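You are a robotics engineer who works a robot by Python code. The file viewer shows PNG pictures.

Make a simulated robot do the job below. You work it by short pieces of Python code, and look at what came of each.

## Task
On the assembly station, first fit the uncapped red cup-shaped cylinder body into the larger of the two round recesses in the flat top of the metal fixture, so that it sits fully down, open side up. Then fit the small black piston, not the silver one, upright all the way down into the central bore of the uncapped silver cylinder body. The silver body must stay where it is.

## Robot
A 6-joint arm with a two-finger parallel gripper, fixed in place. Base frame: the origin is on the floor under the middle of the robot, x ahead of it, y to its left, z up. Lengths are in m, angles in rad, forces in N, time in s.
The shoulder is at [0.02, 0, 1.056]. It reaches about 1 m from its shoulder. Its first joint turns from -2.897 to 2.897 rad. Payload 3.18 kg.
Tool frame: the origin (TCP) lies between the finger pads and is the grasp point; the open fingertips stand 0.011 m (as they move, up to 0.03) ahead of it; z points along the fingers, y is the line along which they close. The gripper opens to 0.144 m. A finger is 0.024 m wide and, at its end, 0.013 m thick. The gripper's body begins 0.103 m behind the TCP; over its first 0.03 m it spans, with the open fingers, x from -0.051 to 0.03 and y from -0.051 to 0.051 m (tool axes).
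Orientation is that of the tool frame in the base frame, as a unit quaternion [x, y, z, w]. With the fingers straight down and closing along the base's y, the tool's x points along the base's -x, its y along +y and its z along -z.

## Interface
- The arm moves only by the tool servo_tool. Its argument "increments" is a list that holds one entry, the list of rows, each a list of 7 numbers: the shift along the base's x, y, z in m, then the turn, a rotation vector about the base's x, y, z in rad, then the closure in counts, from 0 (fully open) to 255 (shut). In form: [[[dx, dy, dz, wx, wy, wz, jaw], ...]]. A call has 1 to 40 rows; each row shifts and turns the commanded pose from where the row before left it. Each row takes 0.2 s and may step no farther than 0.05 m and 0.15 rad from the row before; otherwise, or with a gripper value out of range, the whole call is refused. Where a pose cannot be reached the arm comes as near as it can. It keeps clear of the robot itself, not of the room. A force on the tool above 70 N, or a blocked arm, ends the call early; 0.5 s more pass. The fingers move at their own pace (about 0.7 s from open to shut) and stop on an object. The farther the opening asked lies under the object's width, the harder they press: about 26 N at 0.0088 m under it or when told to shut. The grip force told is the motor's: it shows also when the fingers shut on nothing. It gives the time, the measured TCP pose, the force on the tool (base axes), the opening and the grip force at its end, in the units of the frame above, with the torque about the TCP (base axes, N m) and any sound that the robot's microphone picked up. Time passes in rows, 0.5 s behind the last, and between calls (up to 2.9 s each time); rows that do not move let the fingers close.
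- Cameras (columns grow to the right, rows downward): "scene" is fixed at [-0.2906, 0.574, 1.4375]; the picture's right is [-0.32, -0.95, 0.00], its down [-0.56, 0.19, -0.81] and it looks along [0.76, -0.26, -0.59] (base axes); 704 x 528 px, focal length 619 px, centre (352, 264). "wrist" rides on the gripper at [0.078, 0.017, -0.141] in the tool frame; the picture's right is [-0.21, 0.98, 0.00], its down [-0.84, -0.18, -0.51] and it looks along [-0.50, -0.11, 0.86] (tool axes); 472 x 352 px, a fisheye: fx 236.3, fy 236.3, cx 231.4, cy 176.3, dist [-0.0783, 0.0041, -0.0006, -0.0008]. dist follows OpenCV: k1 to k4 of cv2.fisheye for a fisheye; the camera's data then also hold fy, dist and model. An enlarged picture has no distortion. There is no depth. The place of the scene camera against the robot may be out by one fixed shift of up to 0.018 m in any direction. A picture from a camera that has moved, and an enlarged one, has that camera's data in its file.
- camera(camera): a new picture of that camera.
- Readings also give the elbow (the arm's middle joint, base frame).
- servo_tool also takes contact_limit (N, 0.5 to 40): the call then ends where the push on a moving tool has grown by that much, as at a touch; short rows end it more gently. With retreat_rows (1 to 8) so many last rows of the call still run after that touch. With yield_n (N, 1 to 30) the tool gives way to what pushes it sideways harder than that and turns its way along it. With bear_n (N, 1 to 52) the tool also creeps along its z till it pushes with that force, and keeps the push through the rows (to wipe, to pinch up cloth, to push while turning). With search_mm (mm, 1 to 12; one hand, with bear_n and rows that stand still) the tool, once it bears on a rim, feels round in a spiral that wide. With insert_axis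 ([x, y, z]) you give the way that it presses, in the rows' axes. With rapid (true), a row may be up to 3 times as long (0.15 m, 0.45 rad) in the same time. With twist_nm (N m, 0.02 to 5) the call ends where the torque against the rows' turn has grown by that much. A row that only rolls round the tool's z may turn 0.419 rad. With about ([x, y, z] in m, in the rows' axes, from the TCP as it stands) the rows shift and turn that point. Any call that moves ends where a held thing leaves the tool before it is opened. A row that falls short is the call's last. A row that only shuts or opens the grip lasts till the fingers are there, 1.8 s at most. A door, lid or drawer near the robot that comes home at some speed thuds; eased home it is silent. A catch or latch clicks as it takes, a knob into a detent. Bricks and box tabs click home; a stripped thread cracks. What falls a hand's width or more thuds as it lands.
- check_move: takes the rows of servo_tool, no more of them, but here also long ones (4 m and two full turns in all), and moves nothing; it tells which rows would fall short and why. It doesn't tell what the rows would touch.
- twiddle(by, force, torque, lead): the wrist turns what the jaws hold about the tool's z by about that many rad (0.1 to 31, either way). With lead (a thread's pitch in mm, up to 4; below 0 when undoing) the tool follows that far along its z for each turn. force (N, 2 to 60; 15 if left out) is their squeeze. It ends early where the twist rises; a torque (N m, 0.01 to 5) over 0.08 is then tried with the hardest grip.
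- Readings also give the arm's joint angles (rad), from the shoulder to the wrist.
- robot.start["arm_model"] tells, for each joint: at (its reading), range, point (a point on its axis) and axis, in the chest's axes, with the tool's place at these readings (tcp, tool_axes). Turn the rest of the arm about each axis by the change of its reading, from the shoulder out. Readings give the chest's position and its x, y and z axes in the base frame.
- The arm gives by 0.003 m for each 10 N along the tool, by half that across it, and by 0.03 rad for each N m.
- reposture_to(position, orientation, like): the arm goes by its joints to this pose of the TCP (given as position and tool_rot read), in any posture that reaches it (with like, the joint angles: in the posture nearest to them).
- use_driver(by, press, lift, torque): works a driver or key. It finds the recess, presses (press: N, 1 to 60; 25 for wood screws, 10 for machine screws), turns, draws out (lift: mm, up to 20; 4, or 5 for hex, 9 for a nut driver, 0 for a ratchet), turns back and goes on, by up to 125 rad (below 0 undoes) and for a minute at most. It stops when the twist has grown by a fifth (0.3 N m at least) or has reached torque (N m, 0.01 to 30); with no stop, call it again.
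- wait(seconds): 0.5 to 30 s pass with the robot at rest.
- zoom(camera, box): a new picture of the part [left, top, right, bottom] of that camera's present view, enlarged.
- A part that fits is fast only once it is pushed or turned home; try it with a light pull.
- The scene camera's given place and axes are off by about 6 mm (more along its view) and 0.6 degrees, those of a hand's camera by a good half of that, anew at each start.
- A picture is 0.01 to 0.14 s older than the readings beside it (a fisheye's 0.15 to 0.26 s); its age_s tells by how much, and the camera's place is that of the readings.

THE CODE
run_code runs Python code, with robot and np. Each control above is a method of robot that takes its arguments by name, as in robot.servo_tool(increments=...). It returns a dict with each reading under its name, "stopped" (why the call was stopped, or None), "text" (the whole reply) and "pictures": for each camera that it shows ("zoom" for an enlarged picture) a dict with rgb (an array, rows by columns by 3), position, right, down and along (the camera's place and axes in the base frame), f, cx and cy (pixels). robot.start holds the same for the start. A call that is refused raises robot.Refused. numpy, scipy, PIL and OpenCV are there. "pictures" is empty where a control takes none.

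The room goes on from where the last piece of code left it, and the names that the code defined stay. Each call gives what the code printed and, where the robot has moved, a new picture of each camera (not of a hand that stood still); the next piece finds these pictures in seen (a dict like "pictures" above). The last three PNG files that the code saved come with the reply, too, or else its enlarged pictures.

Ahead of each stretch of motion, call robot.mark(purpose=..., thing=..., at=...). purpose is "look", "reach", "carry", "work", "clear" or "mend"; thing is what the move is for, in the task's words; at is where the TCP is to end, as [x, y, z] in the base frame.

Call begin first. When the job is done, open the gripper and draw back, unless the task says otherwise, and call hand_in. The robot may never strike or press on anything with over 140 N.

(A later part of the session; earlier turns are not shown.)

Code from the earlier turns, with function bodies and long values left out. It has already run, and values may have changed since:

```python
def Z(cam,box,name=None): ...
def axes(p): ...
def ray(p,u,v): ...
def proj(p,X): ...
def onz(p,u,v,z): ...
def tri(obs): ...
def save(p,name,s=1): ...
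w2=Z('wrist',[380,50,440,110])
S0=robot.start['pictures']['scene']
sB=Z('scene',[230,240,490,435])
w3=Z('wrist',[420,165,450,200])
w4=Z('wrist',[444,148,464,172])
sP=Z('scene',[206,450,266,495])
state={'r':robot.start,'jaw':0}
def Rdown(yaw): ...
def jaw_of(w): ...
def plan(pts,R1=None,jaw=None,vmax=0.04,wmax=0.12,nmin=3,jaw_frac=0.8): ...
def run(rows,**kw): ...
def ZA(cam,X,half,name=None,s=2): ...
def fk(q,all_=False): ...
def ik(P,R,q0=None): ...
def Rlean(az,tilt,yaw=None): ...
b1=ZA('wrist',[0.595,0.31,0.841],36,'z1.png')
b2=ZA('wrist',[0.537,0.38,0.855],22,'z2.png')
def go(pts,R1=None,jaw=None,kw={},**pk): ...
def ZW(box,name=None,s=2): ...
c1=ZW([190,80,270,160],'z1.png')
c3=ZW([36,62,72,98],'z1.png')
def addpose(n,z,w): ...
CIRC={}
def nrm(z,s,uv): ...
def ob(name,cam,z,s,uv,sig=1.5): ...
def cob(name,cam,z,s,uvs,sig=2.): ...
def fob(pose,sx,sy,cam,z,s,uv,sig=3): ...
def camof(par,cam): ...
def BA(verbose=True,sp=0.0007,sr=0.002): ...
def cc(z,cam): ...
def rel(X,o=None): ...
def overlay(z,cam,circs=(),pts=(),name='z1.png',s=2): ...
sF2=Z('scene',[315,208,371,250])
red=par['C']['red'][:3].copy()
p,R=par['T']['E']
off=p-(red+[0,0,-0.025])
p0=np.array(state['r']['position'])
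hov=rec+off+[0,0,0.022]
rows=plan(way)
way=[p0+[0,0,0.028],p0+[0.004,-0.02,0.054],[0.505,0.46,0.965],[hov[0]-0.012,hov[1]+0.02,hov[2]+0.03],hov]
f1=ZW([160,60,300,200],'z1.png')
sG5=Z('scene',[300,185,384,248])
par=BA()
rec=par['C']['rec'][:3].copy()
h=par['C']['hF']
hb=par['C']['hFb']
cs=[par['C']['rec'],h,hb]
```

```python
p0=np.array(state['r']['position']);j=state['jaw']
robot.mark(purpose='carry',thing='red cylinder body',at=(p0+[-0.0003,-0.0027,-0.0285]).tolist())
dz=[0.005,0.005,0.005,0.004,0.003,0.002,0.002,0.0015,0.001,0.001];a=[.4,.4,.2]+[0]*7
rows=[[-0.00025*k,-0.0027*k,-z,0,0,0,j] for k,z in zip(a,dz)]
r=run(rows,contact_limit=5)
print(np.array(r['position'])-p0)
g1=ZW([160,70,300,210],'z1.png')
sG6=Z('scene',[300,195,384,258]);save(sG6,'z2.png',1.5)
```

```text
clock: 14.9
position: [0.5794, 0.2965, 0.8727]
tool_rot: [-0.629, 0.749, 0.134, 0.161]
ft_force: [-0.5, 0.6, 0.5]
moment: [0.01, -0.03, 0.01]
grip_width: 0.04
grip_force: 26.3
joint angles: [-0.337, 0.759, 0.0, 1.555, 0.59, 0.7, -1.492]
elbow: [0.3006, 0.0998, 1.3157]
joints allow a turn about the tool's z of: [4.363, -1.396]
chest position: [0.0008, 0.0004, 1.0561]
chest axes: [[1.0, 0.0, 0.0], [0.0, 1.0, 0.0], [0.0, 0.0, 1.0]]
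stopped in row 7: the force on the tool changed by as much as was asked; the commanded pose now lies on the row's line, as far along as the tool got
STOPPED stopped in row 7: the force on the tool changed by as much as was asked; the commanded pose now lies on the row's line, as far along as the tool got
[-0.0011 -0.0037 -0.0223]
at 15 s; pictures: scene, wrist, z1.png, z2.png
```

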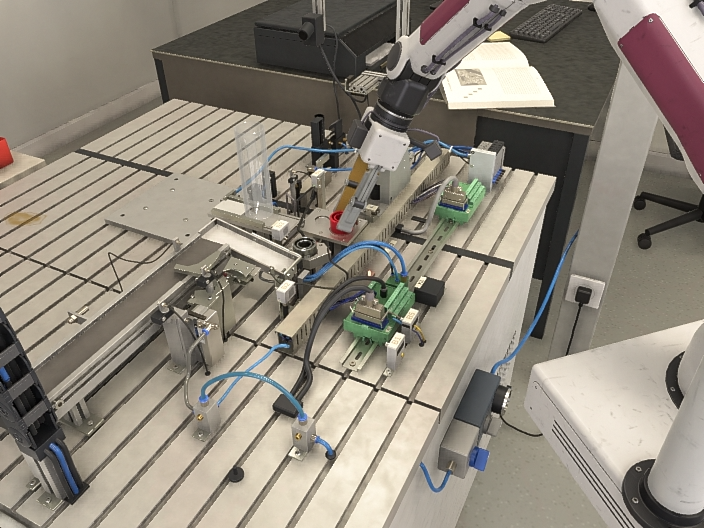

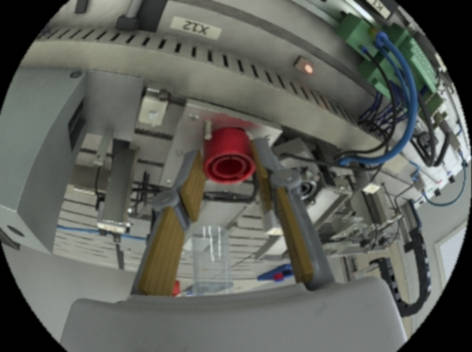

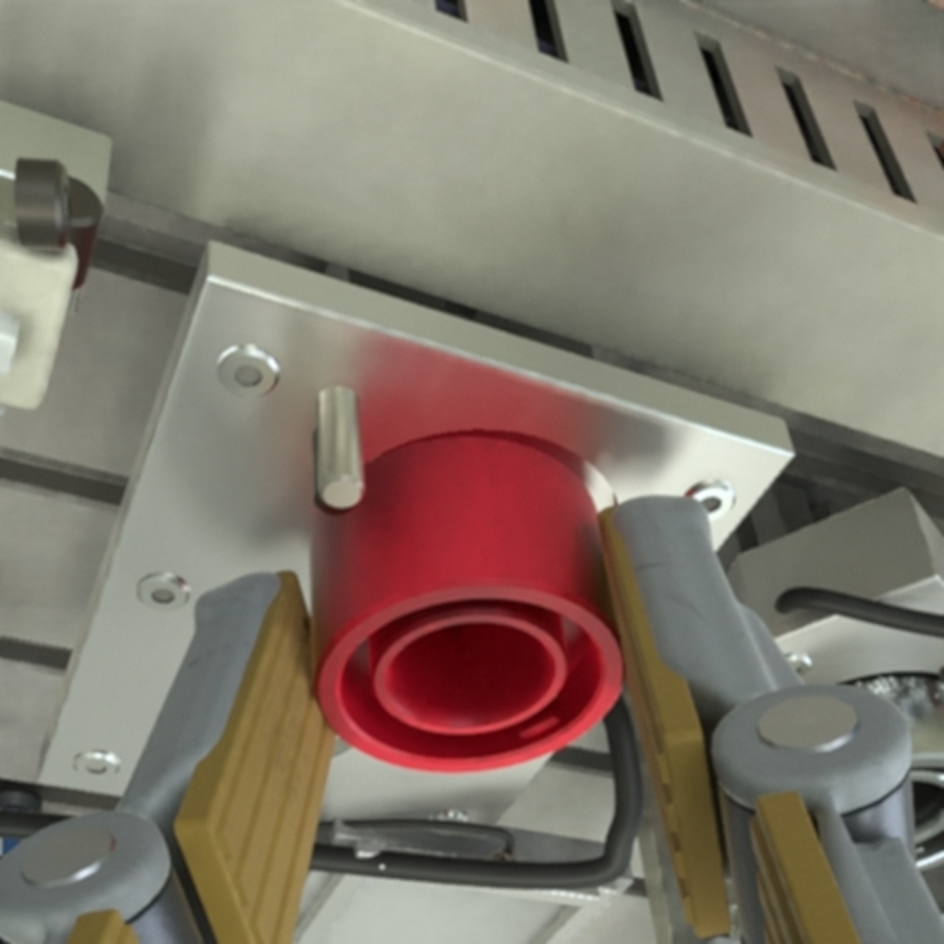

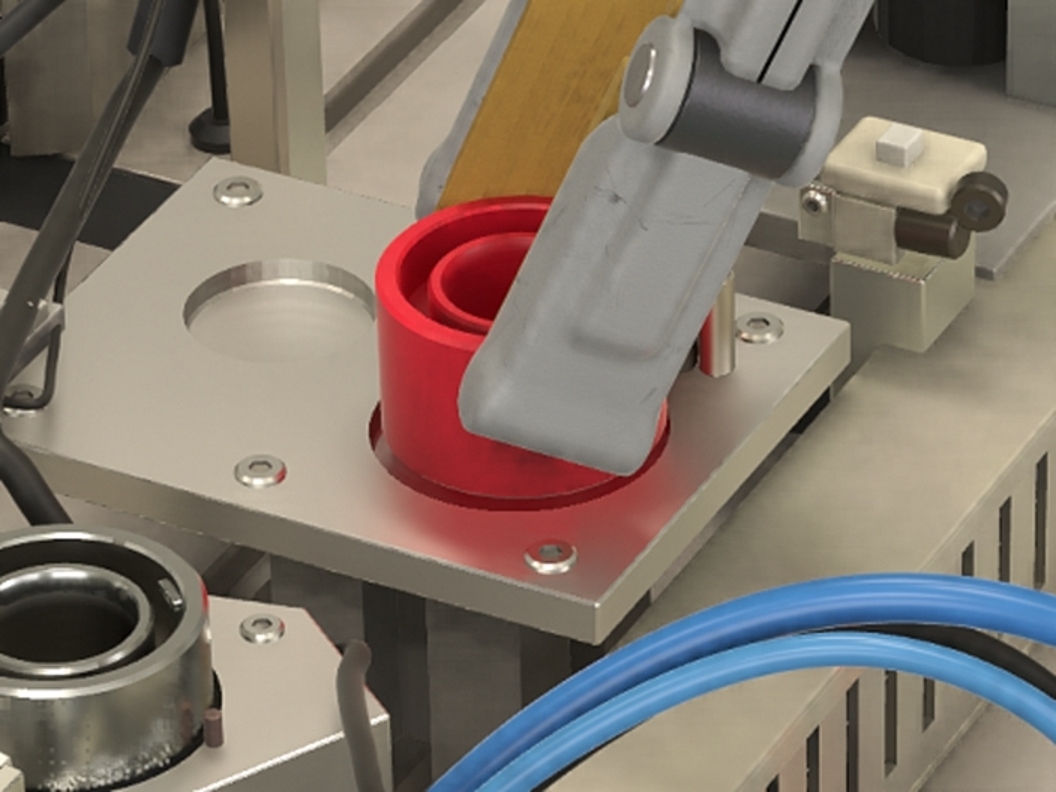

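```python
addpose('G',g1,0.040)
for n,uv in dict(s3=(248,372),s4=(163,592),s5=(96,763),pin=(343,492),k1=(793,455)).items(): ob(n,'G',g1,2,uv,2)
ob('k2','G',g1,2,(208,278),3);ob('k2','F',f1,2,(196,210),3);ob('k2','S',sF2,1.5,(991,240),3);ob('k2','A',w3,2,(53,463),3)
CIRC['hG']=[0.582,0.31,0.855,0.0166]
cob('hG','G',g1,2,[(338,685),(601,671),(472,599),(468,756),(390,621),(560,620),(385,738),(560,731)],3)
cob('hG','S',sG6,1.5,[(396,273),(525,208),(435,227),(435,318),(480,333)],3)
par=BA();rec=par['C']['rec'][:3].copy();h=par['C']['hG']
print(h[:3]-rec, par['T']['G'][0]-par['T']['F'][0], g1['position']-f1['position'], fk(g1['q'])[0]-fk(f1['q'])[0])
sG7=Z('scene',[322,208,362,238]);g2=ZW([196,118,262,184])
cs=[par['C']['rec'],h,[h[0],h[1],h[2]-0.0243,0.0199]]
overlay(g2,'G',cs);overlay(sG7,'S',cs,name='z2.png',s=1.5)
```

```text
cost 87.49895483751322 264
scene [-0.0032 -0.005  -0.003  -0.0065 -0.0119  0.0043] [0.0021 0.0025 0.0029 0.0025 0.0027 0.0018]
mount [ 0.0013  0.0028  0.0051  0.0017 -0.0019 -0.0004] [0.0006 0.0004 0.0017 0.0025 0.0016 0.0013]
A [-0.0006 -0.0007  0.0009  0.0017  0.0004  0.0011]
B [ 0.001   0.0002  0.001   0.0016 -0.0007 -0.0002]
C [ 0.0006 -0.0014 -0.0001 -0.0016  0.0002 -0.0028]
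D [-0.0006  0.0006  0.0002  0.0001  0.0004 -0.0003]
E [ 0.0007  0.0005 -0.0004  0.0003  0.001   0.0004]
F [-0.0011  0.0004  0.0009  0.0018 -0.0003  0.001 ]
G [ 0.0006  0.0001 -0.0003 -0.0001  0.0005 -0.0008]
hw 0.01180174804044462 {'A': array([0.0101, 0.0005]), 'B': array([0.0282, 0.0008]), 'C': array([0.0287, 0.0003]), 'D': array([0.0296, 0.0005]), 'E': array([ 0.0304, -0.0001])}
red [0.4777 0.6164 0.892  0.0166] [0.0005 0.0009 0.002  0.0001]
sil [0.5367 0.3874 0.846  0.0168] [0.0005 0.0007 0.0018 0.0001]
rec [0.581  0.3097 0.8305 0.0212] [0.0004 0.0006 0.0019 0.0001]
hF [0.5813 0.3126 0.8787 0.0165] [0.0005 0.0007 0.0018 0.0002]
hFb [0.5814 0.3124 0.854  0.0194] [0.0005 0.0006 0.0019 0.0003]
hG [0.5825 0.3089 0.8552 0.0166] [0.0005 0.0007 0.0018 0.0002]
[('poseC', np.float64(2.0)), ('poseG', np.float64(1.9)), ('k1S', np.float64(2.6)), ('credC', np.float64(2.7)), ('credS', np.float64(2.2)), ('csilB', np.float64(1.8)), ('chFbS', np.float64(2.3)), ('chGG', np.float64(1.9))]
[ 0.0015 -0.0009  0.0247] [ 0.0007 -0.004  -0.0235] [-0.0012 -0.0029 -0.0235] [ 0.0002 -0.003  -0.0212]
at 15 s; pictures: z1.png, z2.png
```

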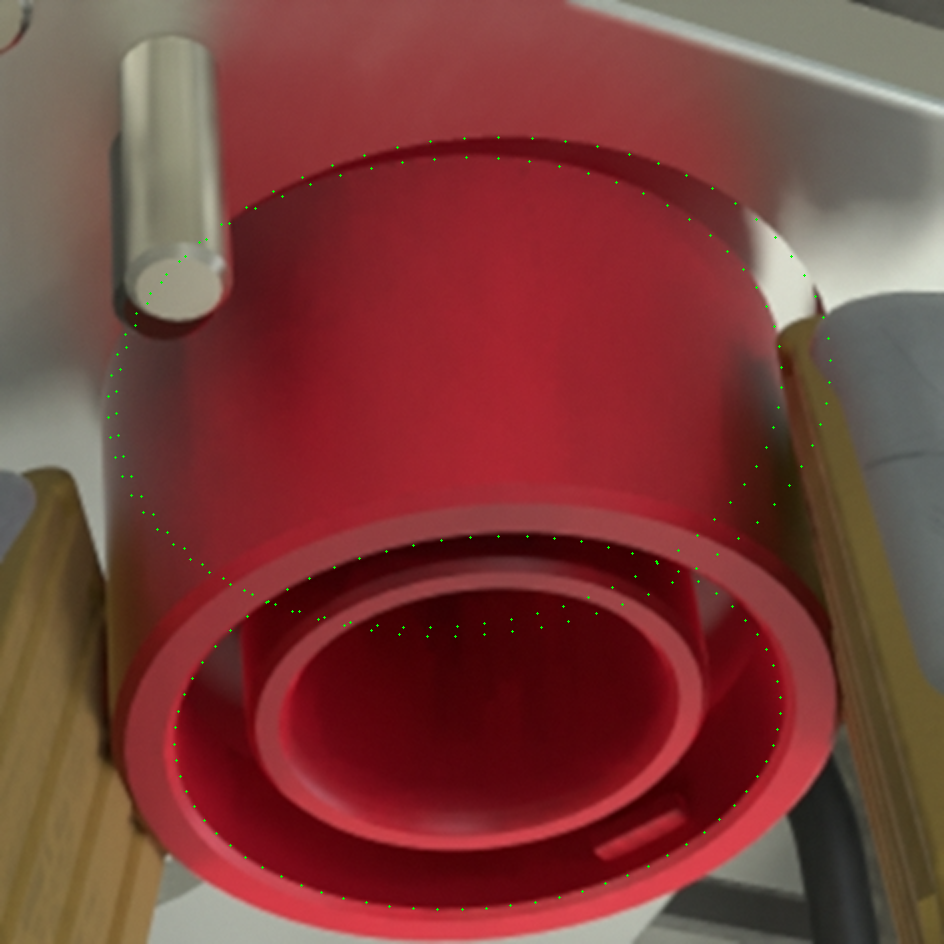

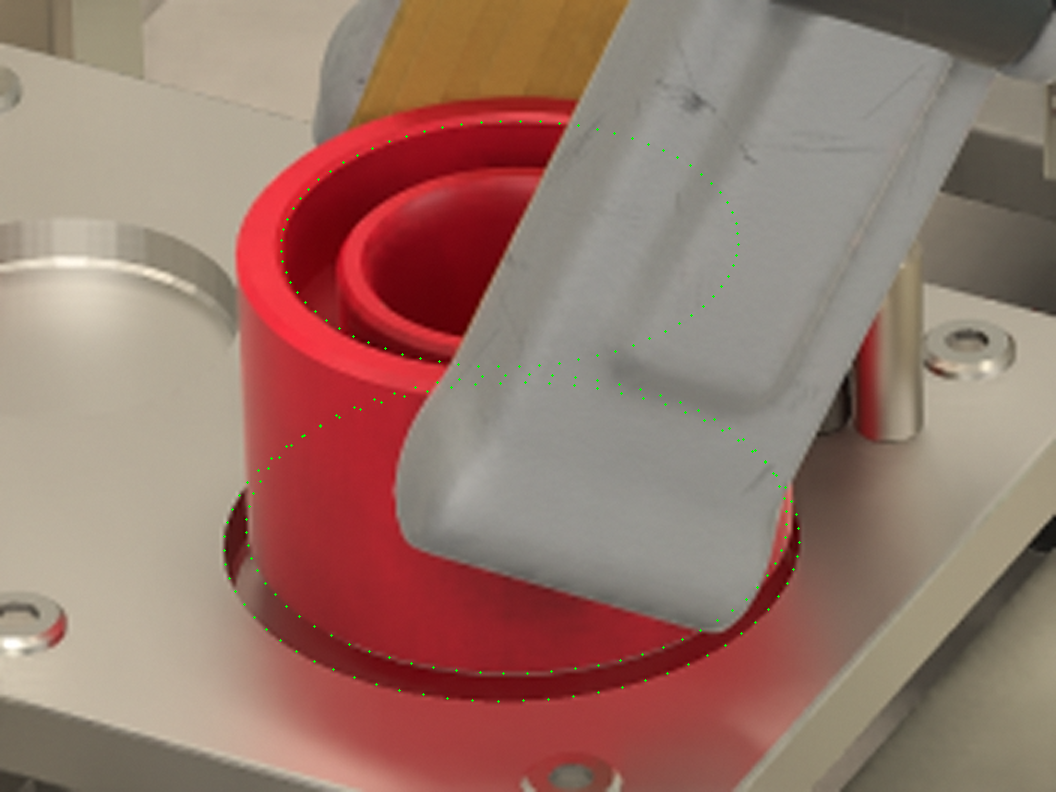

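```python
p1=np.array(state['r']['position'])
robot.mark(purpose='carry',thing='red cylinder body',at=(p1+[-0.0016,0.0009,-0.005]).tolist())
rows=[[-0.0016,0.0009,0.0002,0,0,0,j],[0,0,-0.0005,0,0,0,j]]+[[0,0,-z,0,0,0,j] for z in (0.0015,0.0015,0.0015,0.001,0.001,0.001)]
r=run(rows,contact_limit=6)
print(np.array(r['position'])-p1)
sG8=Z('scene',[322,208,362,238]);h2=ZW([196,118,262,184]);h1=ZW([160,70,300,210],'z1.png')
cs=[par['C']['rec'],[rec[0],rec[1],rec[2]+0.0247-0.0051,0.0166]]
overlay(sG8,'S',cs,name='z2.png',s=1.5)
```

```text
clock: 16.6
position: [0.5778, 0.2977, 0.868]
tool_rot: [-0.628, 0.749, 0.135, 0.161]
ft_force: [0.5, -0.1, 3.4]
moment: [0.04, 0.07, 0.02]
grip_width: 0.04
grip_force: 25.7
joint angles: [-0.339, 0.766, 0.0, 1.56, 0.6, 0.689, -1.501]
elbow: [0.3046, 0.0986, 1.3141]
joints allow a turn about the tool's z of: [4.538, -1.396]
chest position: [0.0007, 0.0004, 1.0561]
chest axes: [[1.0, 0.0, 0.0001], [0.0, 1.0, 0.0], [-0.0001, 0.0, 1.0]]
[-0.0016  0.0012 -0.0047]
at 17 s; pictures: scene, wrist, z1.png, z2.png
```

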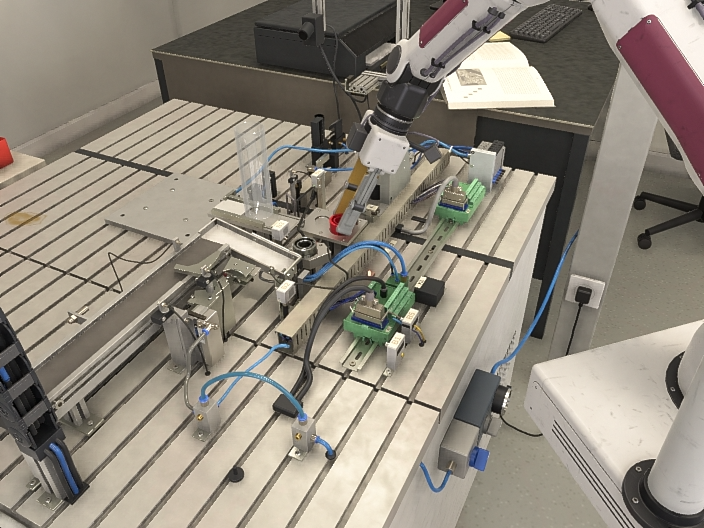

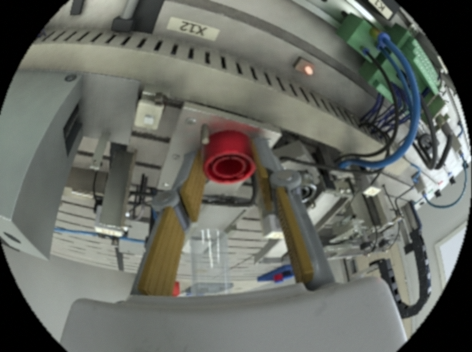

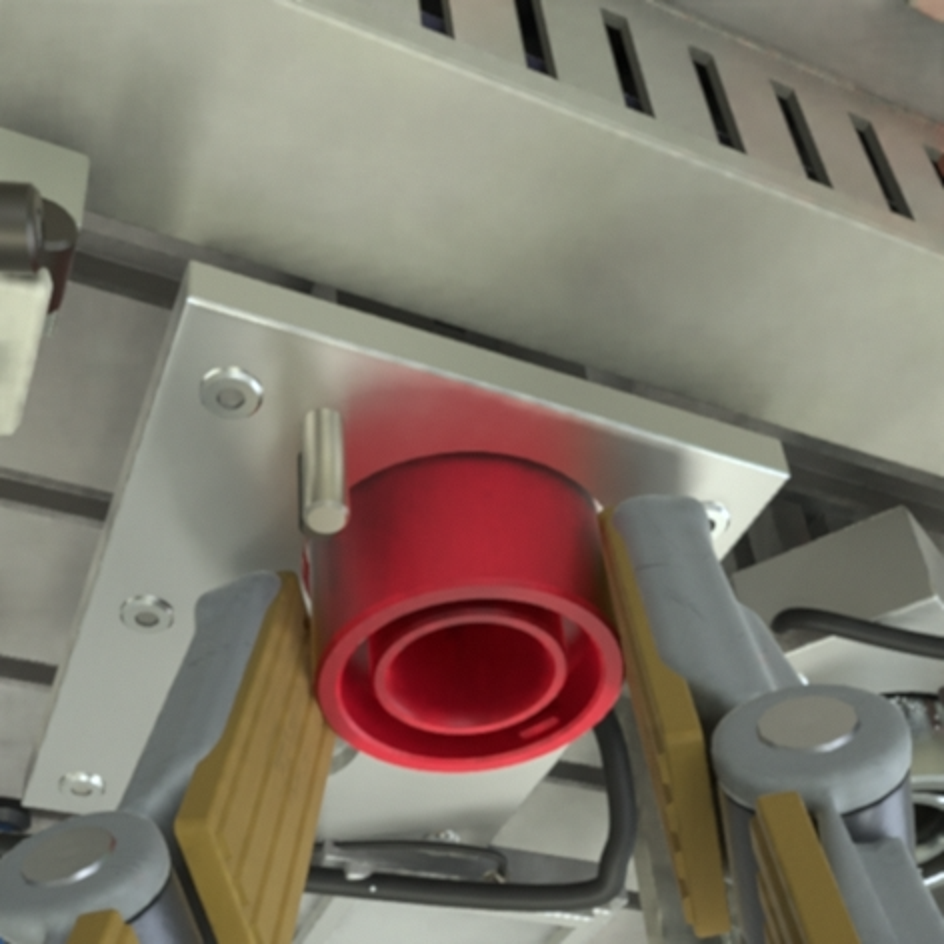

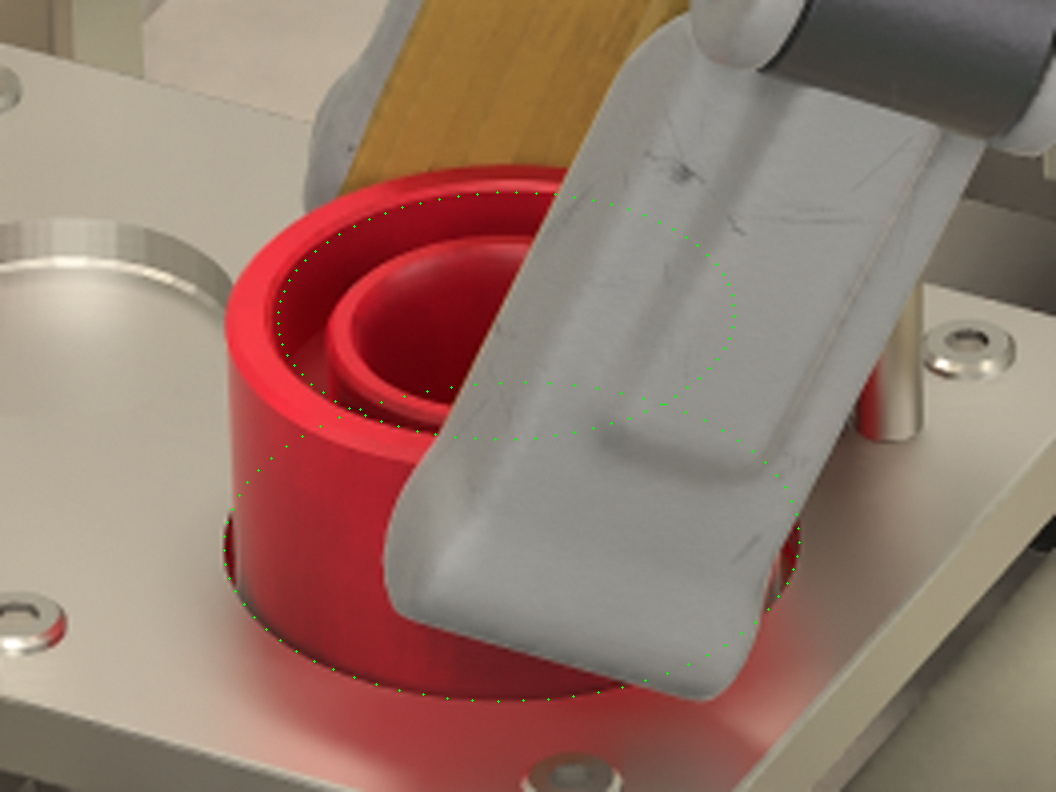

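```python
print('grommet',tri([(cc(sB,'S'),518,283),(cc(w2,'A'),573/2,521/2)]),par['P']['rs'])
sPc=cc(sP,'S')
for zt in (0.780,):
    for hd in (0.004,0.005):
        C=onz(sPc,352,279,zt+hd)
        hs=[(np.linalg.norm(proj(sPc,C+[0,0,h])[0]-[335,195]),h) for h in np.arange(0.005,0.03,0.0002)]
        print(C,min(hs),np.linalg.norm(onz(sPc,309,203,zt+0.02)-onz(sPc,362,196,zt+0.02)))
pis=C.copy();hs=min(hs)[1]
overlay(sP,'S',[[*(pis-[0,0,.0005]),0.0099],[*(pis-[0,0,0.0045]),0.0099],[*(pis+[0,0,hs]),0.0022]],s=1.5)
sil=par['C']['sil'][:3].copy();red0=par['C']['red'][:3]
X,e=tri([(cc(b2,'B'),425/2,484/2),(cc(c3,'C'),546/2,533/2),(cc(w4,'A'),815/2,338/2)]);print('inner ring',X-sil,e)
overlay(b2,'B',[[*sil,0.0168],[*X,0.0123],[*X,0.0105]],name='z2.png')
z=dict(c1);z['rgb']=np.repeat(np.clip((c1['rgb'][:,:,:1].astype(float)-55)*3.5,0,255).astype(np.uint8),3,2)
overlay(z,'C',[[*(red0-[0,0,0.0015]),0.0105],[*(red0-[0,0,0.02]),0.0103]],name='z3.png')
```

```text
grommet (array([0.3141, 0.2681, 0.781 ]), [0.00018281276295867462, 0.00018281276295883627]) [0.309  0.3784 0.7826]
[0.1781 0.5699 0.784 ] (np.float64(0.5429538322693171), np.float64(0.014399999999999986)) 0.005335447936837431
[0.1774 0.5699 0.785 ] (np.float64(0.6324246390678578), np.float64(0.014199999999999983)) 0.005335447936837431
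inner ring [-0.0002 -0.0002 -0.001 ] [0.00016606971988969617, 0.0002024062948927082, 0.0001709773504004581]
at 17 s; pictures: z1.png, z2.png, z3.png
```

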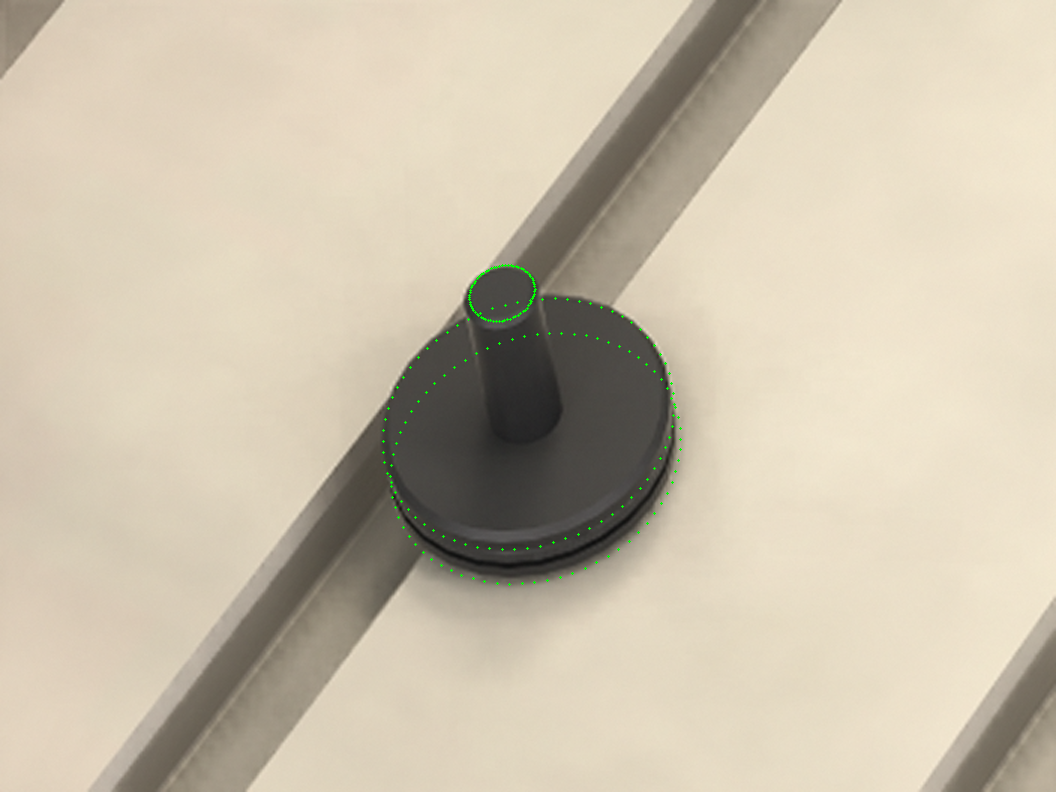

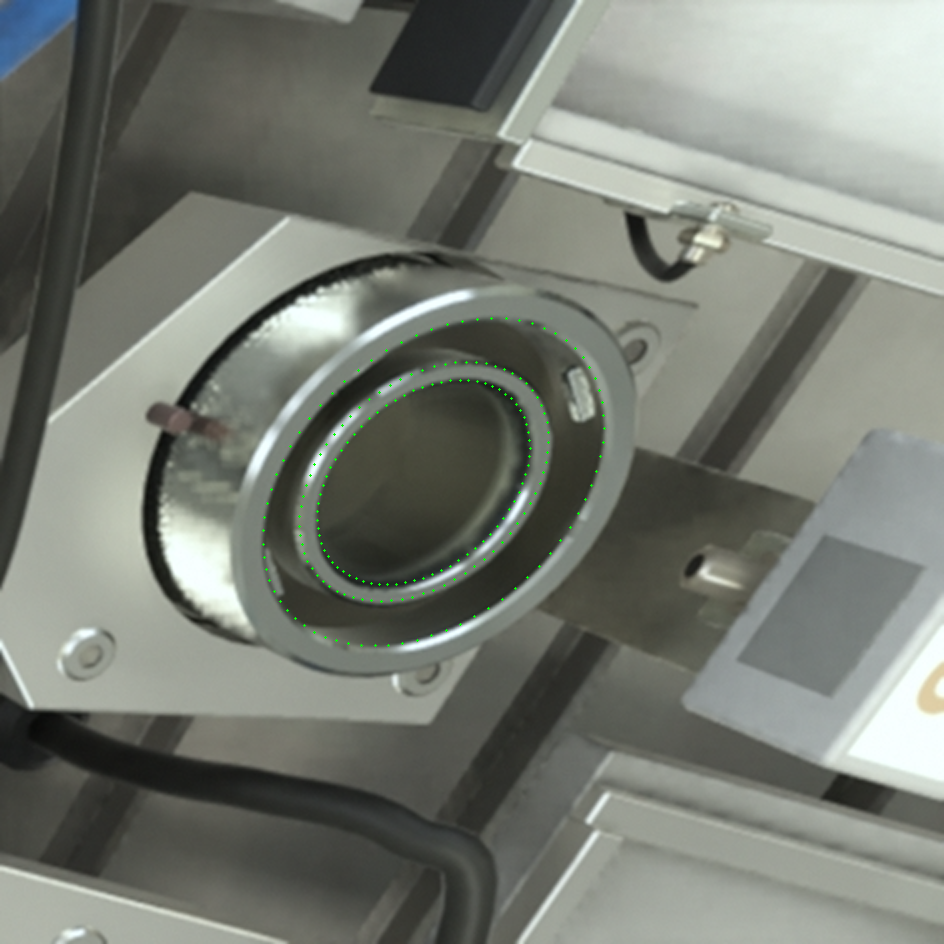

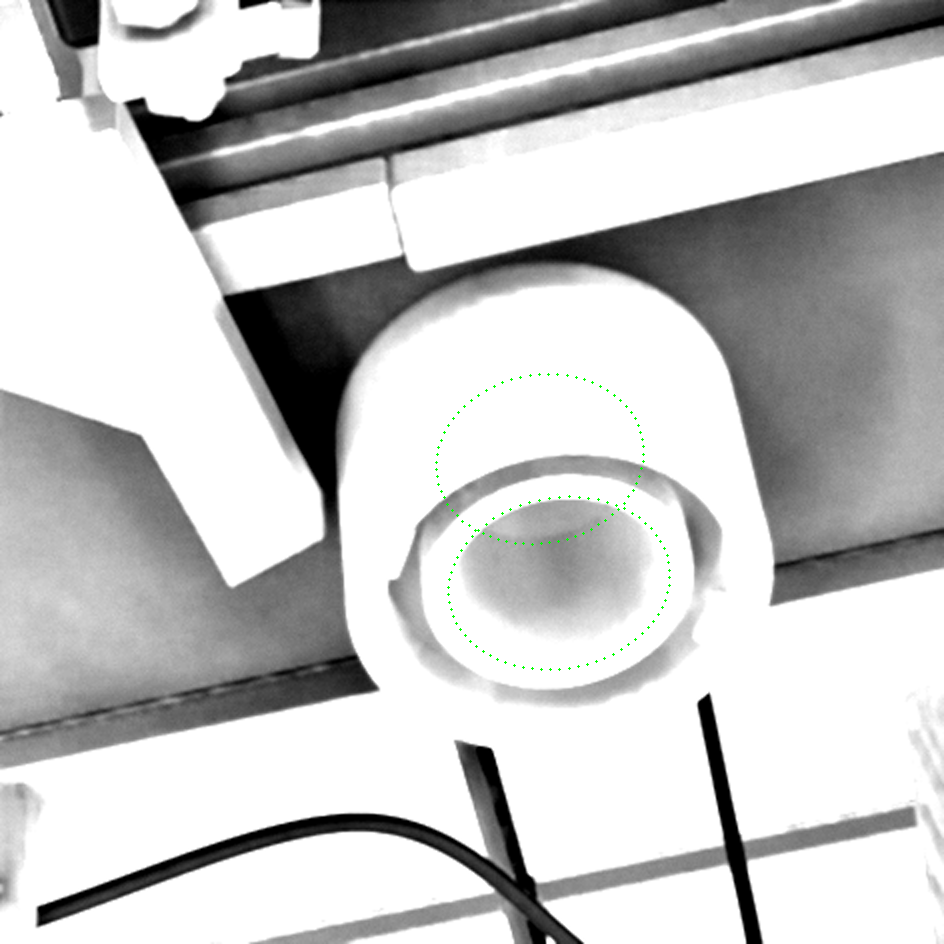

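```python
Sc=cc(S0,'S')
v1=onz(Sc,208,428,0.78);v2=onz(Sc,305,448,0.78);print(v1,v2)
def height(xy,uv): return min((np.linalg.norm(proj(Sc,np.r_[xy[:2],h])[0]-uv),h) for h in np.arange(0.78,1.1,0.002))
print('valves',height(v1,[203,398]),height(v2,[302,417]),'hose',height((v1+v2)/2,[250,374]))
print('blue hose',height(np.array([0.46,0.32]),[365,243]),'chain',onz(Sc,65,495,0.78))
az2=np.radians(75);Rp=Rlean(az2,np.radians(7.5));l2=np.array([np.cos(az2),np.sin(az2),0]);c2v=np.array([np.sin(az2),-np.cos(az2),0])
for P in (sil+[0,0,0.003],sil+[0,0,0.02],sil+[0,0,0.035],pis+[0,0,0.008],pis+[0,0,0.12]): print(ik(P-Rp.apply([0.005,0,0.03]),Rp))
p0=np.array(state['r']['position'])
pre=pis+[0,0,0.0143+0.022]-Rp.apply([0.005,0,0.03])
way=[p0+[-0.002,-0.006,0.035],p0+[-0.04,0.015,0.075],[0.38,0.43,0.955],[pre[0]+0.018,pre[1]-0.012,0.935],pre+[0,0,0.035],pre]
state['jaw']=round(jaw_of(0.056))
rows=plan(way,Rp,vmax=0.035)
for i,x in enumerate(rows): x[6]=float(round(np.interp(i,[3,10],[jaw_of(0.056),jaw_of(0.026)])))
print(np.c_[np.cumsum(np.array(rows)[:,:3],0)+p0,np.array(rows)[:,6]])
print(robot.check_move(increments=[rows])['text'])
```

```text
[0.2614 0.5931 0.78  ] [0.1906 0.4806 0.78  ]
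valves (np.float64(1.9545433672418109), np.float64(0.8380000000000001)) (np.float64(0.2183695910022485), np.float64(0.8400000000000001)) hose (np.float64(4.743813780195119), np.float64(0.8960000000000001))
blue hose (np.float64(7.595296572417552), np.float64(0.8820000000000001)) chain [0.2166 0.7673 0.78  ]
(array([-0.61  ,  0.8276,  0.    ,  1.3187,  0.1076,  0.8979, -0.762 ]), np.float64(8.180537120867899e-08))
(array([-0.61  ,  0.8068,  0.    ,  1.3051,  0.1048,  0.932 , -0.7574]), np.float64(1.4626852091000167e-07))
(array([-0.61  ,  0.7884,  0.    ,  1.294 ,  0.1026,  0.9599, -0.7536]), np.float64(0.00047876660323648186))
(array([-1.3022,  0.7742,  0.    ,  1.6307,  0.0015,  0.6059, -0.008 ]), np.float64(3.812958944221482e-10))
(array([-1.3022,  0.6107,  0.    ,  1.5566,  0.0012,  0.8435, -0.0075]), np.float64(1.2693970884185694e-07))
[[  0.5776   0.2944   0.88   156.    ]
 [  0.576    0.2917   0.9014 156.    ]
 [  0.5596   0.3      0.9297 156.    ]
 [  0.5334   0.3154   0.9438 156.    ]
 [  0.5084   0.3323   0.9476 163.    ]
 [  0.4819   0.3518   0.9506 171.    ]
 [  0.4544   0.3731   0.9527 179.    ]
 [  0.4264   0.395    0.9541 186.    ]
 [  0.3984   0.4164   0.9549 194.    ]
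 [  0.3708   0.4366   0.955  201.    ]
 [  0.3411   0.4578   0.9543 209.    ]
 [  0.3097   0.48     0.9529 209.    ]
 [  0.2783   0.5019   0.9506 209.    ]
 [  0.2488   0.5224   0.9473 209.    ]
 [  0.2228   0.5404   0.9429 209.    ]
 [  0.2019   0.5546   0.9374 209.    ]
 [  0.1862   0.5652   0.9219 209.    ]
 [  0.1776   0.5709   0.8854 209.    ]
 [  0.1776   0.5709   0.8632 209.    ]
 [  0.1776   0.5709   0.8517 209.    ]]
every row is in reach
at 17 s; pictures: scene, wrist
```

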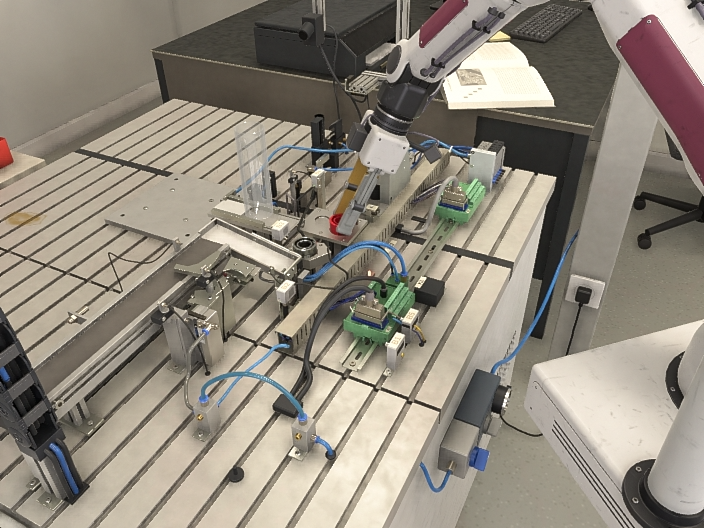

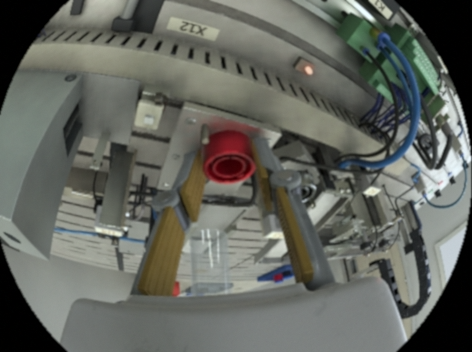

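```python
Rp=Rlean(az2,np.radians(10))
pre=pis+[0,0,0.0143+0.035]-Rp.apply([0.005,0,0.03])
way=[p0+[-0.002,-0.006,0.035],p0+[-0.04,0.015,0.08],[0.38,0.43,0.968],[pre[0]+0.022,pre[1]-0.012,0.958],pre+[0,0,0.04],pre]
rows=plan(way,Rp,vmax=0.035)
for i,x in enumerate(rows): x[6]=float(round(np.interp(i,[3,10],[jaw_of(0.056),jaw_of(0.024)])))
ck=robot.check_move(increments=[rows])['text'];print(ck);assert 'every row' in ck
print((np.cumsum(np.array(rows)[:,:3],0)+p0)[-8:])
robot.mark(purpose='clear',thing='red cylinder body',at=p0.tolist())
r=run([[0,0,0,0,0,0,round(jaw_of(0.056))]])
assert r['grip_width']>0.05
robot.mark(purpose='reach',thing='small black piston',at=(pre-[0,0,0.041]).tolist())
r=run(rows)
i1=ZW([160,70,310,220],'z1.png')
sG9=Z('scene',[300,195,384,258]);overlay(sG9,'S',[par['C']['rec'],[rec[0],rec[1],rec[2]+0.0247-0.0051,0.0166]],name='z2.png',s=1.5)
```

```text
every row is in reach
[[0.2767 0.5051 0.9657]
 [0.2473 0.526  0.9639]
 [0.2216 0.5436 0.9615]
 [0.2012 0.5565 0.9584]
 [0.1843 0.5659 0.9365]
 [0.1773 0.5696 0.8992]
 [0.1773 0.5696 0.8765]
 [0.1773 0.5696 0.8647]]
clock: 17.8
position: [0.5777, 0.2976, 0.868]
tool_rot: [-0.628, 0.749, 0.135, 0.16]
ft_force: [0.1, 0.1, -0.1]
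mean force: [0.17, -0.07, 0.47]
moment: [0.0, -0.01, 0.01]
grip_width: 0.056
grip_force: 0.1
joint angles: [-0.34, 0.766, 0.0, 1.56, 0.597, 0.691, -1.497]
elbow: [0.3046, 0.0986, 1.3141]
joints allow a turn about the tool's z of: [4.538, -1.396]
chest position: [0.0008, 0.0004, 1.0561]
chest axes: [[1.0, 0.0, 0.0], [0.0, 1.0, 0.0], [0.0, 0.0, 1.0]]
clock: 22.3
position: [0.1763, 0.5701, 0.8632]
tool_rot: [-0.607, 0.79, 0.054, 0.067]
ft_force: [-0.4, 0.9, -0.2]
moment: [-0.03, 0.05, -0.01]
grip_width: 0.0249
grip_force: 0.2
joint angles: [-1.299, 0.689, 0.0, 1.662, 0.009, 0.616, -0.019]
elbow: [0.0935, 0.2681, 1.3357]
joints allow a turn about the tool's z of: [2.967, -2.967]
chest position: [0.0008, 0.0004, 1.0561]
chest axes: [[1.0, 0.0, 0.0], [0.0, 1.0, 0.0], [0.0, 0.0, 1.0]]
at 23 s; pictures: scene, wrist, z1.png, z2.png
```

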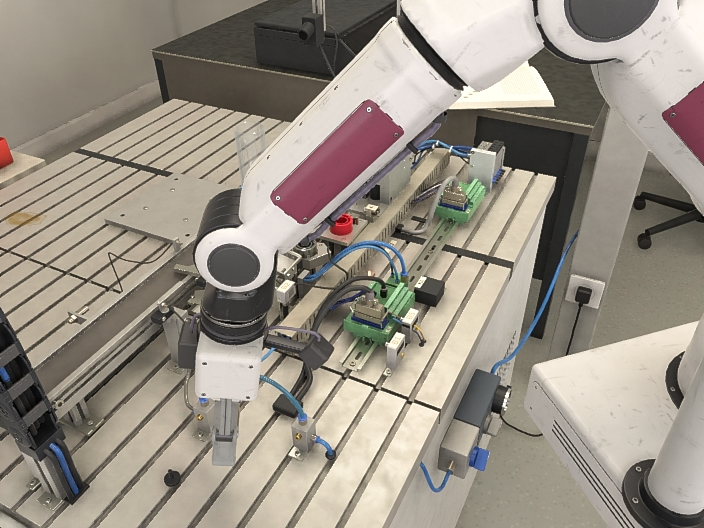

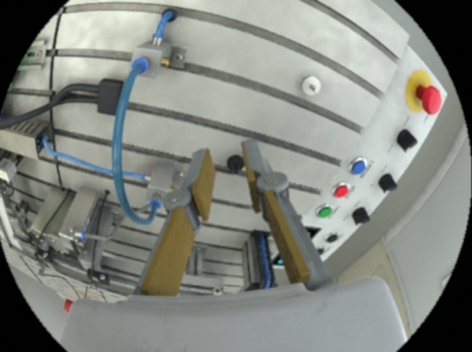

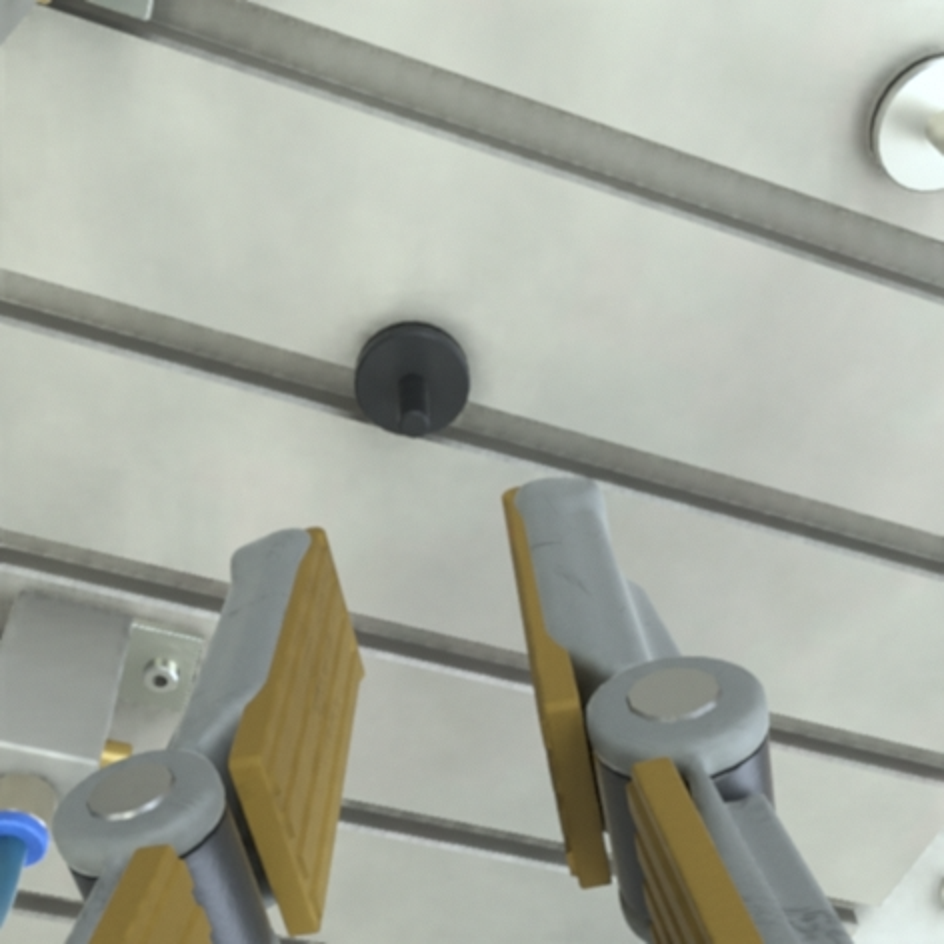

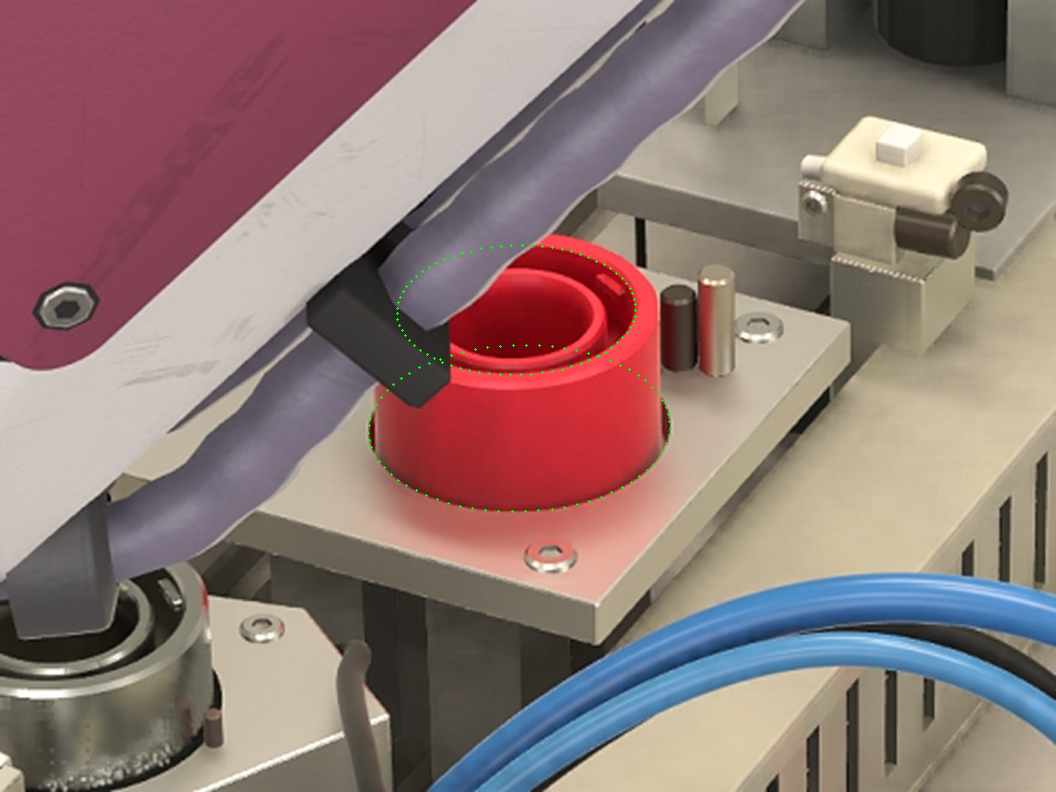

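```python
addpose('I',i1,0.0249)
sP2=Z('scene',[142,455,202,500]);save(sP2,'z1.png',1.5)
i2=ZW([216,143,256,183],'z2.png')
sP3=Z('scene',[140,380,320,515]);save(sP3,'z3.png',1.5)
```

```text
at 23 s; pictures: z1.png, z2.png, z3.png
```

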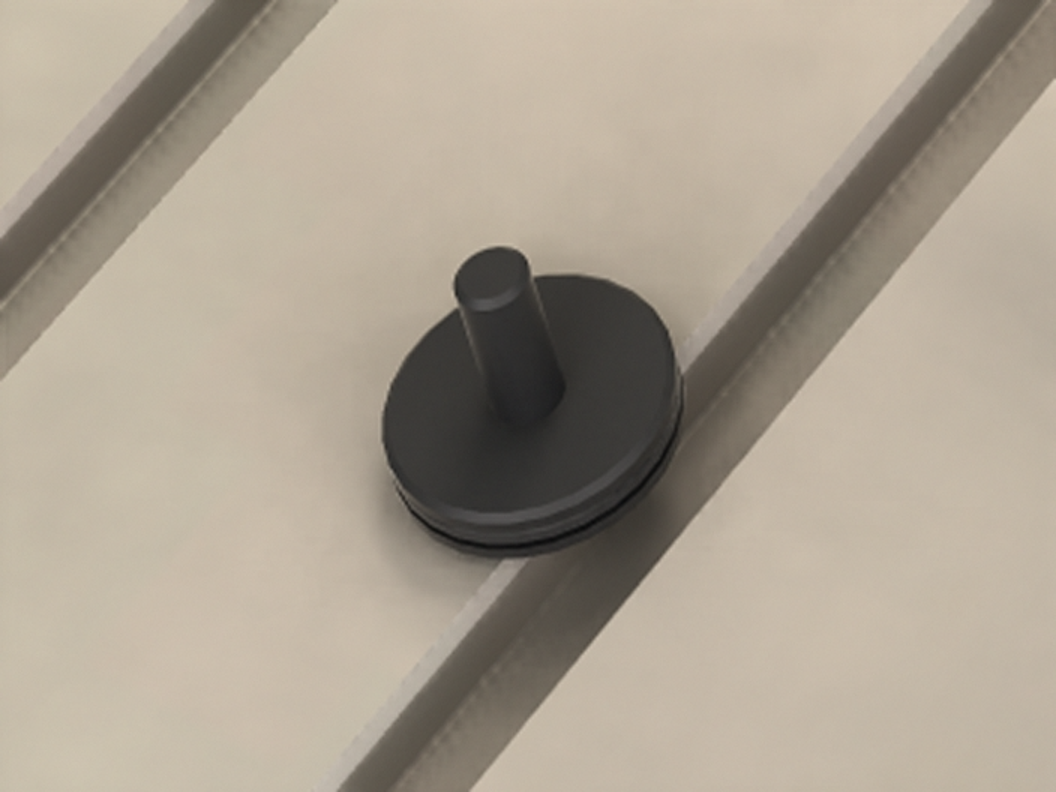

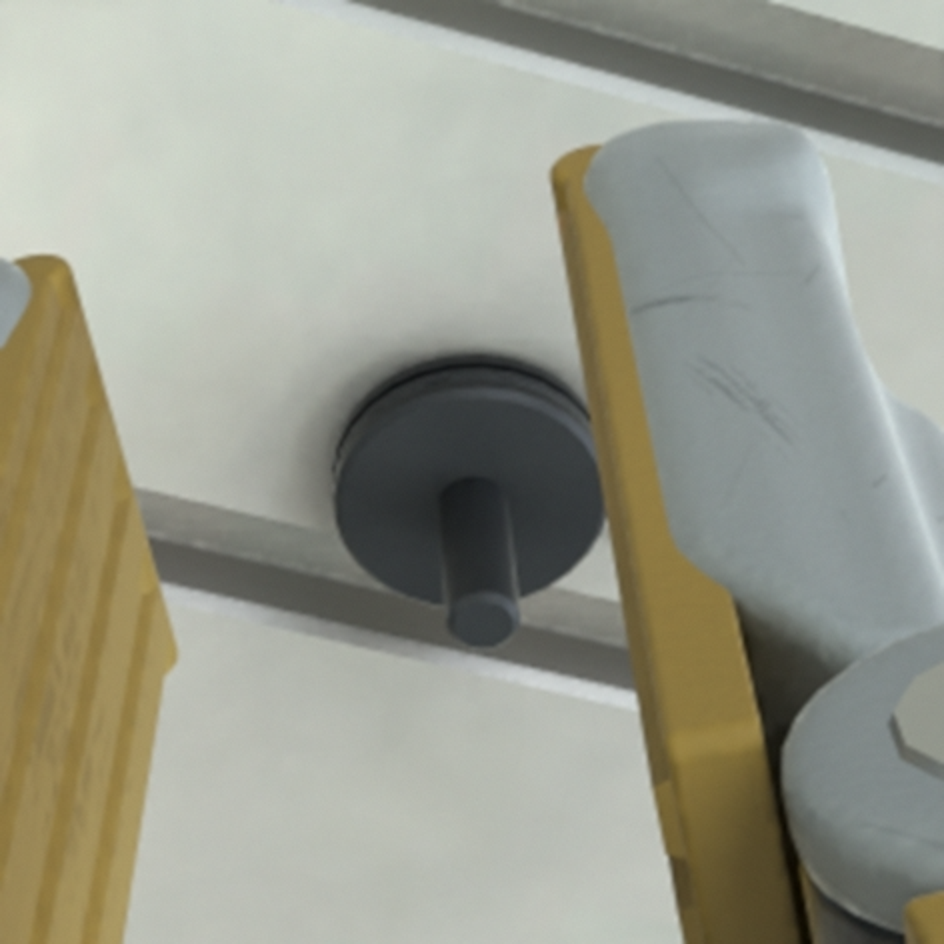

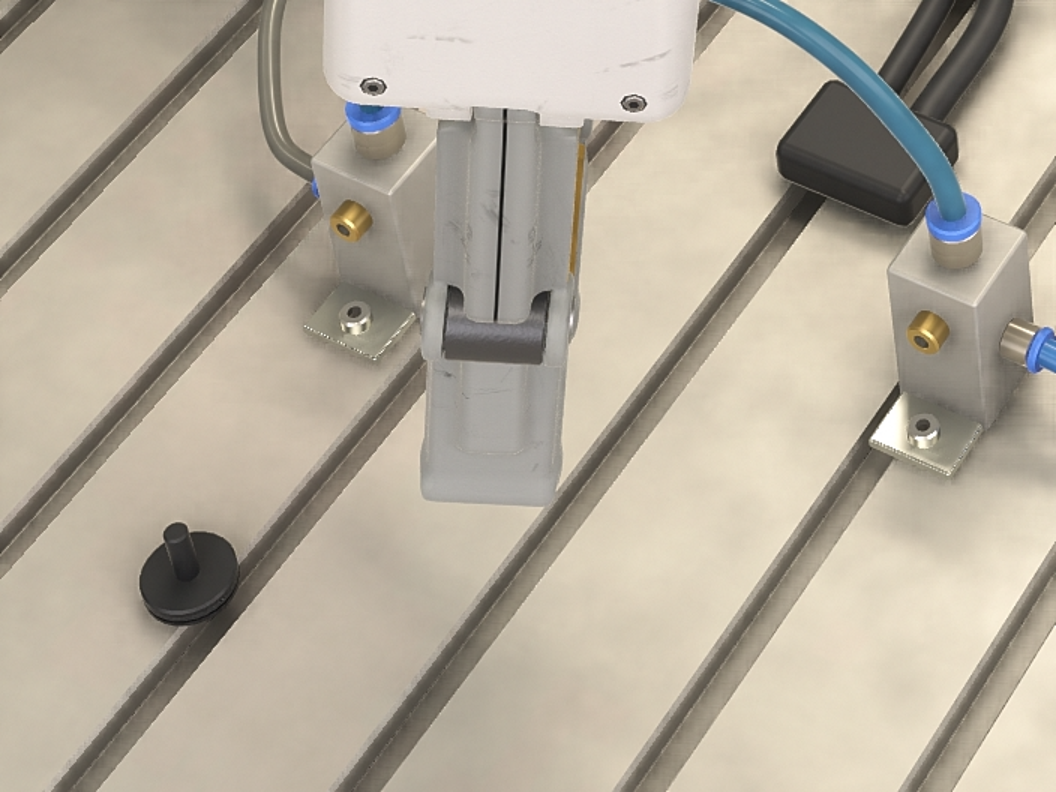

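```python
ob('v1','I',i1,2,(161,679),2);ob('v1','S',sP3,1.5,(354,313),2)
ob('pold','I',i1,2,(415,423),2);ob('pold','S',sP,1,(335,195),2)
ob('ptop','I',i2,2,(483,622),3);ob('ptop','S',sP2,1.5,(492,274),3)
fob('I',1,-1,'I',i2,2,(69,260),10);fob('I',-1,-1,'I',i2,2,(178,657),10);fob('I',1,1,'I',i2,2,(551,160),10)
par=BA();ptop=par['P']['ptop'];print(ptop,par['P']['pold'])
print('disc top',tri([(cc(i2,'I'),473/2,505/2),(cc(sP2,'S'),528/1.5,393/1.5)]))
sH=Z('scene',[0,250,360,520]);save(sH,'z1.png',1.5)
i3=ZW([200,190,340,310],'z2.png')
```

```text
cost 229.6380516357928 278
scene [-0.0069 -0.0066 -0.004  -0.0047 -0.0144  0.0033] [0.0019 0.0022 0.0028 0.0025 0.0023 0.0018]
mount [ 0.002   0.0029  0.0057 -0.001  -0.0016 -0.0009] [0.0006 0.0004 0.0017 0.0024 0.0015 0.0012]
A [-0.0007 -0.001   0.0009  0.0015  0.0005  0.0008]
B [ 0.0008  0.0001  0.0011  0.0016 -0.0005  0.0001]
C [ 0.0002 -0.0012 -0.0002 -0.0018  0.0005 -0.0023]
D [-0.0006  0.0007 -0.0001  0.      0.0004 -0.0002]
E [ 0.0007  0.0004 -0.0005  0.0002  0.0011  0.0004]
F [-0.0011  0.0005  0.001   0.0017 -0.0005  0.0012]
G [ 0.0007  0.0002 -0.0002 -0.0001  0.0004 -0.0007]
I [ 0.0014 -0.0002  0.0011  0.0014 -0.0004 -0.0004]
hw 0.01193457244462704 {'A': array([0.0103, 0.0005]), 'B': array([0.0289, 0.0009]), 'C': array([0.0297, 0.0004]), 'D': array([0.0306, 0.0006]), 'E': array([ 0.0313, -0.    ]), 'I': array([0.03  , 0.0001])}
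red [0.4779 0.6171 0.8905 0.0167] [0.0005 0.0009 0.002  0.0001]
sil [0.5365 0.3877 0.8453 0.0168] [0.0005 0.0007 0.0018 0.0001]
rec [0.5811 0.3099 0.8298 0.0212] [0.0004 0.0006 0.0018 0.0001]
hF [0.5814 0.3128 0.8781 0.0165] [0.0005 0.0007 0.0018 0.0002]
hFb [0.5814 0.3125 0.8533 0.0194] [0.0005 0.0006 0.0019 0.0003]
hG [0.5826 0.3091 0.8546 0.0167] [0.0005 0.0007 0.0018 0.0002]
[('prior', np.float64(1.9)), ('poseG', np.float64(2.0)), ('poseI', np.float64(2.0)), ('k1S', np.float64(2.8)), ('v1I', np.float64(1.8)), ('v1S', np.float64(2.0)), ('ptopI', np.float64(65.3)), ('ptopS', np.float64(2.6)), ('fCS', np.float64(1.9)), ('credC', np.float64(2.5)), ('credS', np.float64(2.0)), ('csilB', np.float64(1.9)), ('chFbS', np.float64(2.3)), ('chGG', np.float64(1.9))]
[0.2031 0.6449 0.7862] [0.1779 0.5697 0.7954]
disc top (array([0.2037, 0.642 , 0.7618]), [0.007668310000614545, 0.007668310000614445])
at 23 s; pictures: z1.png, z2.png
```

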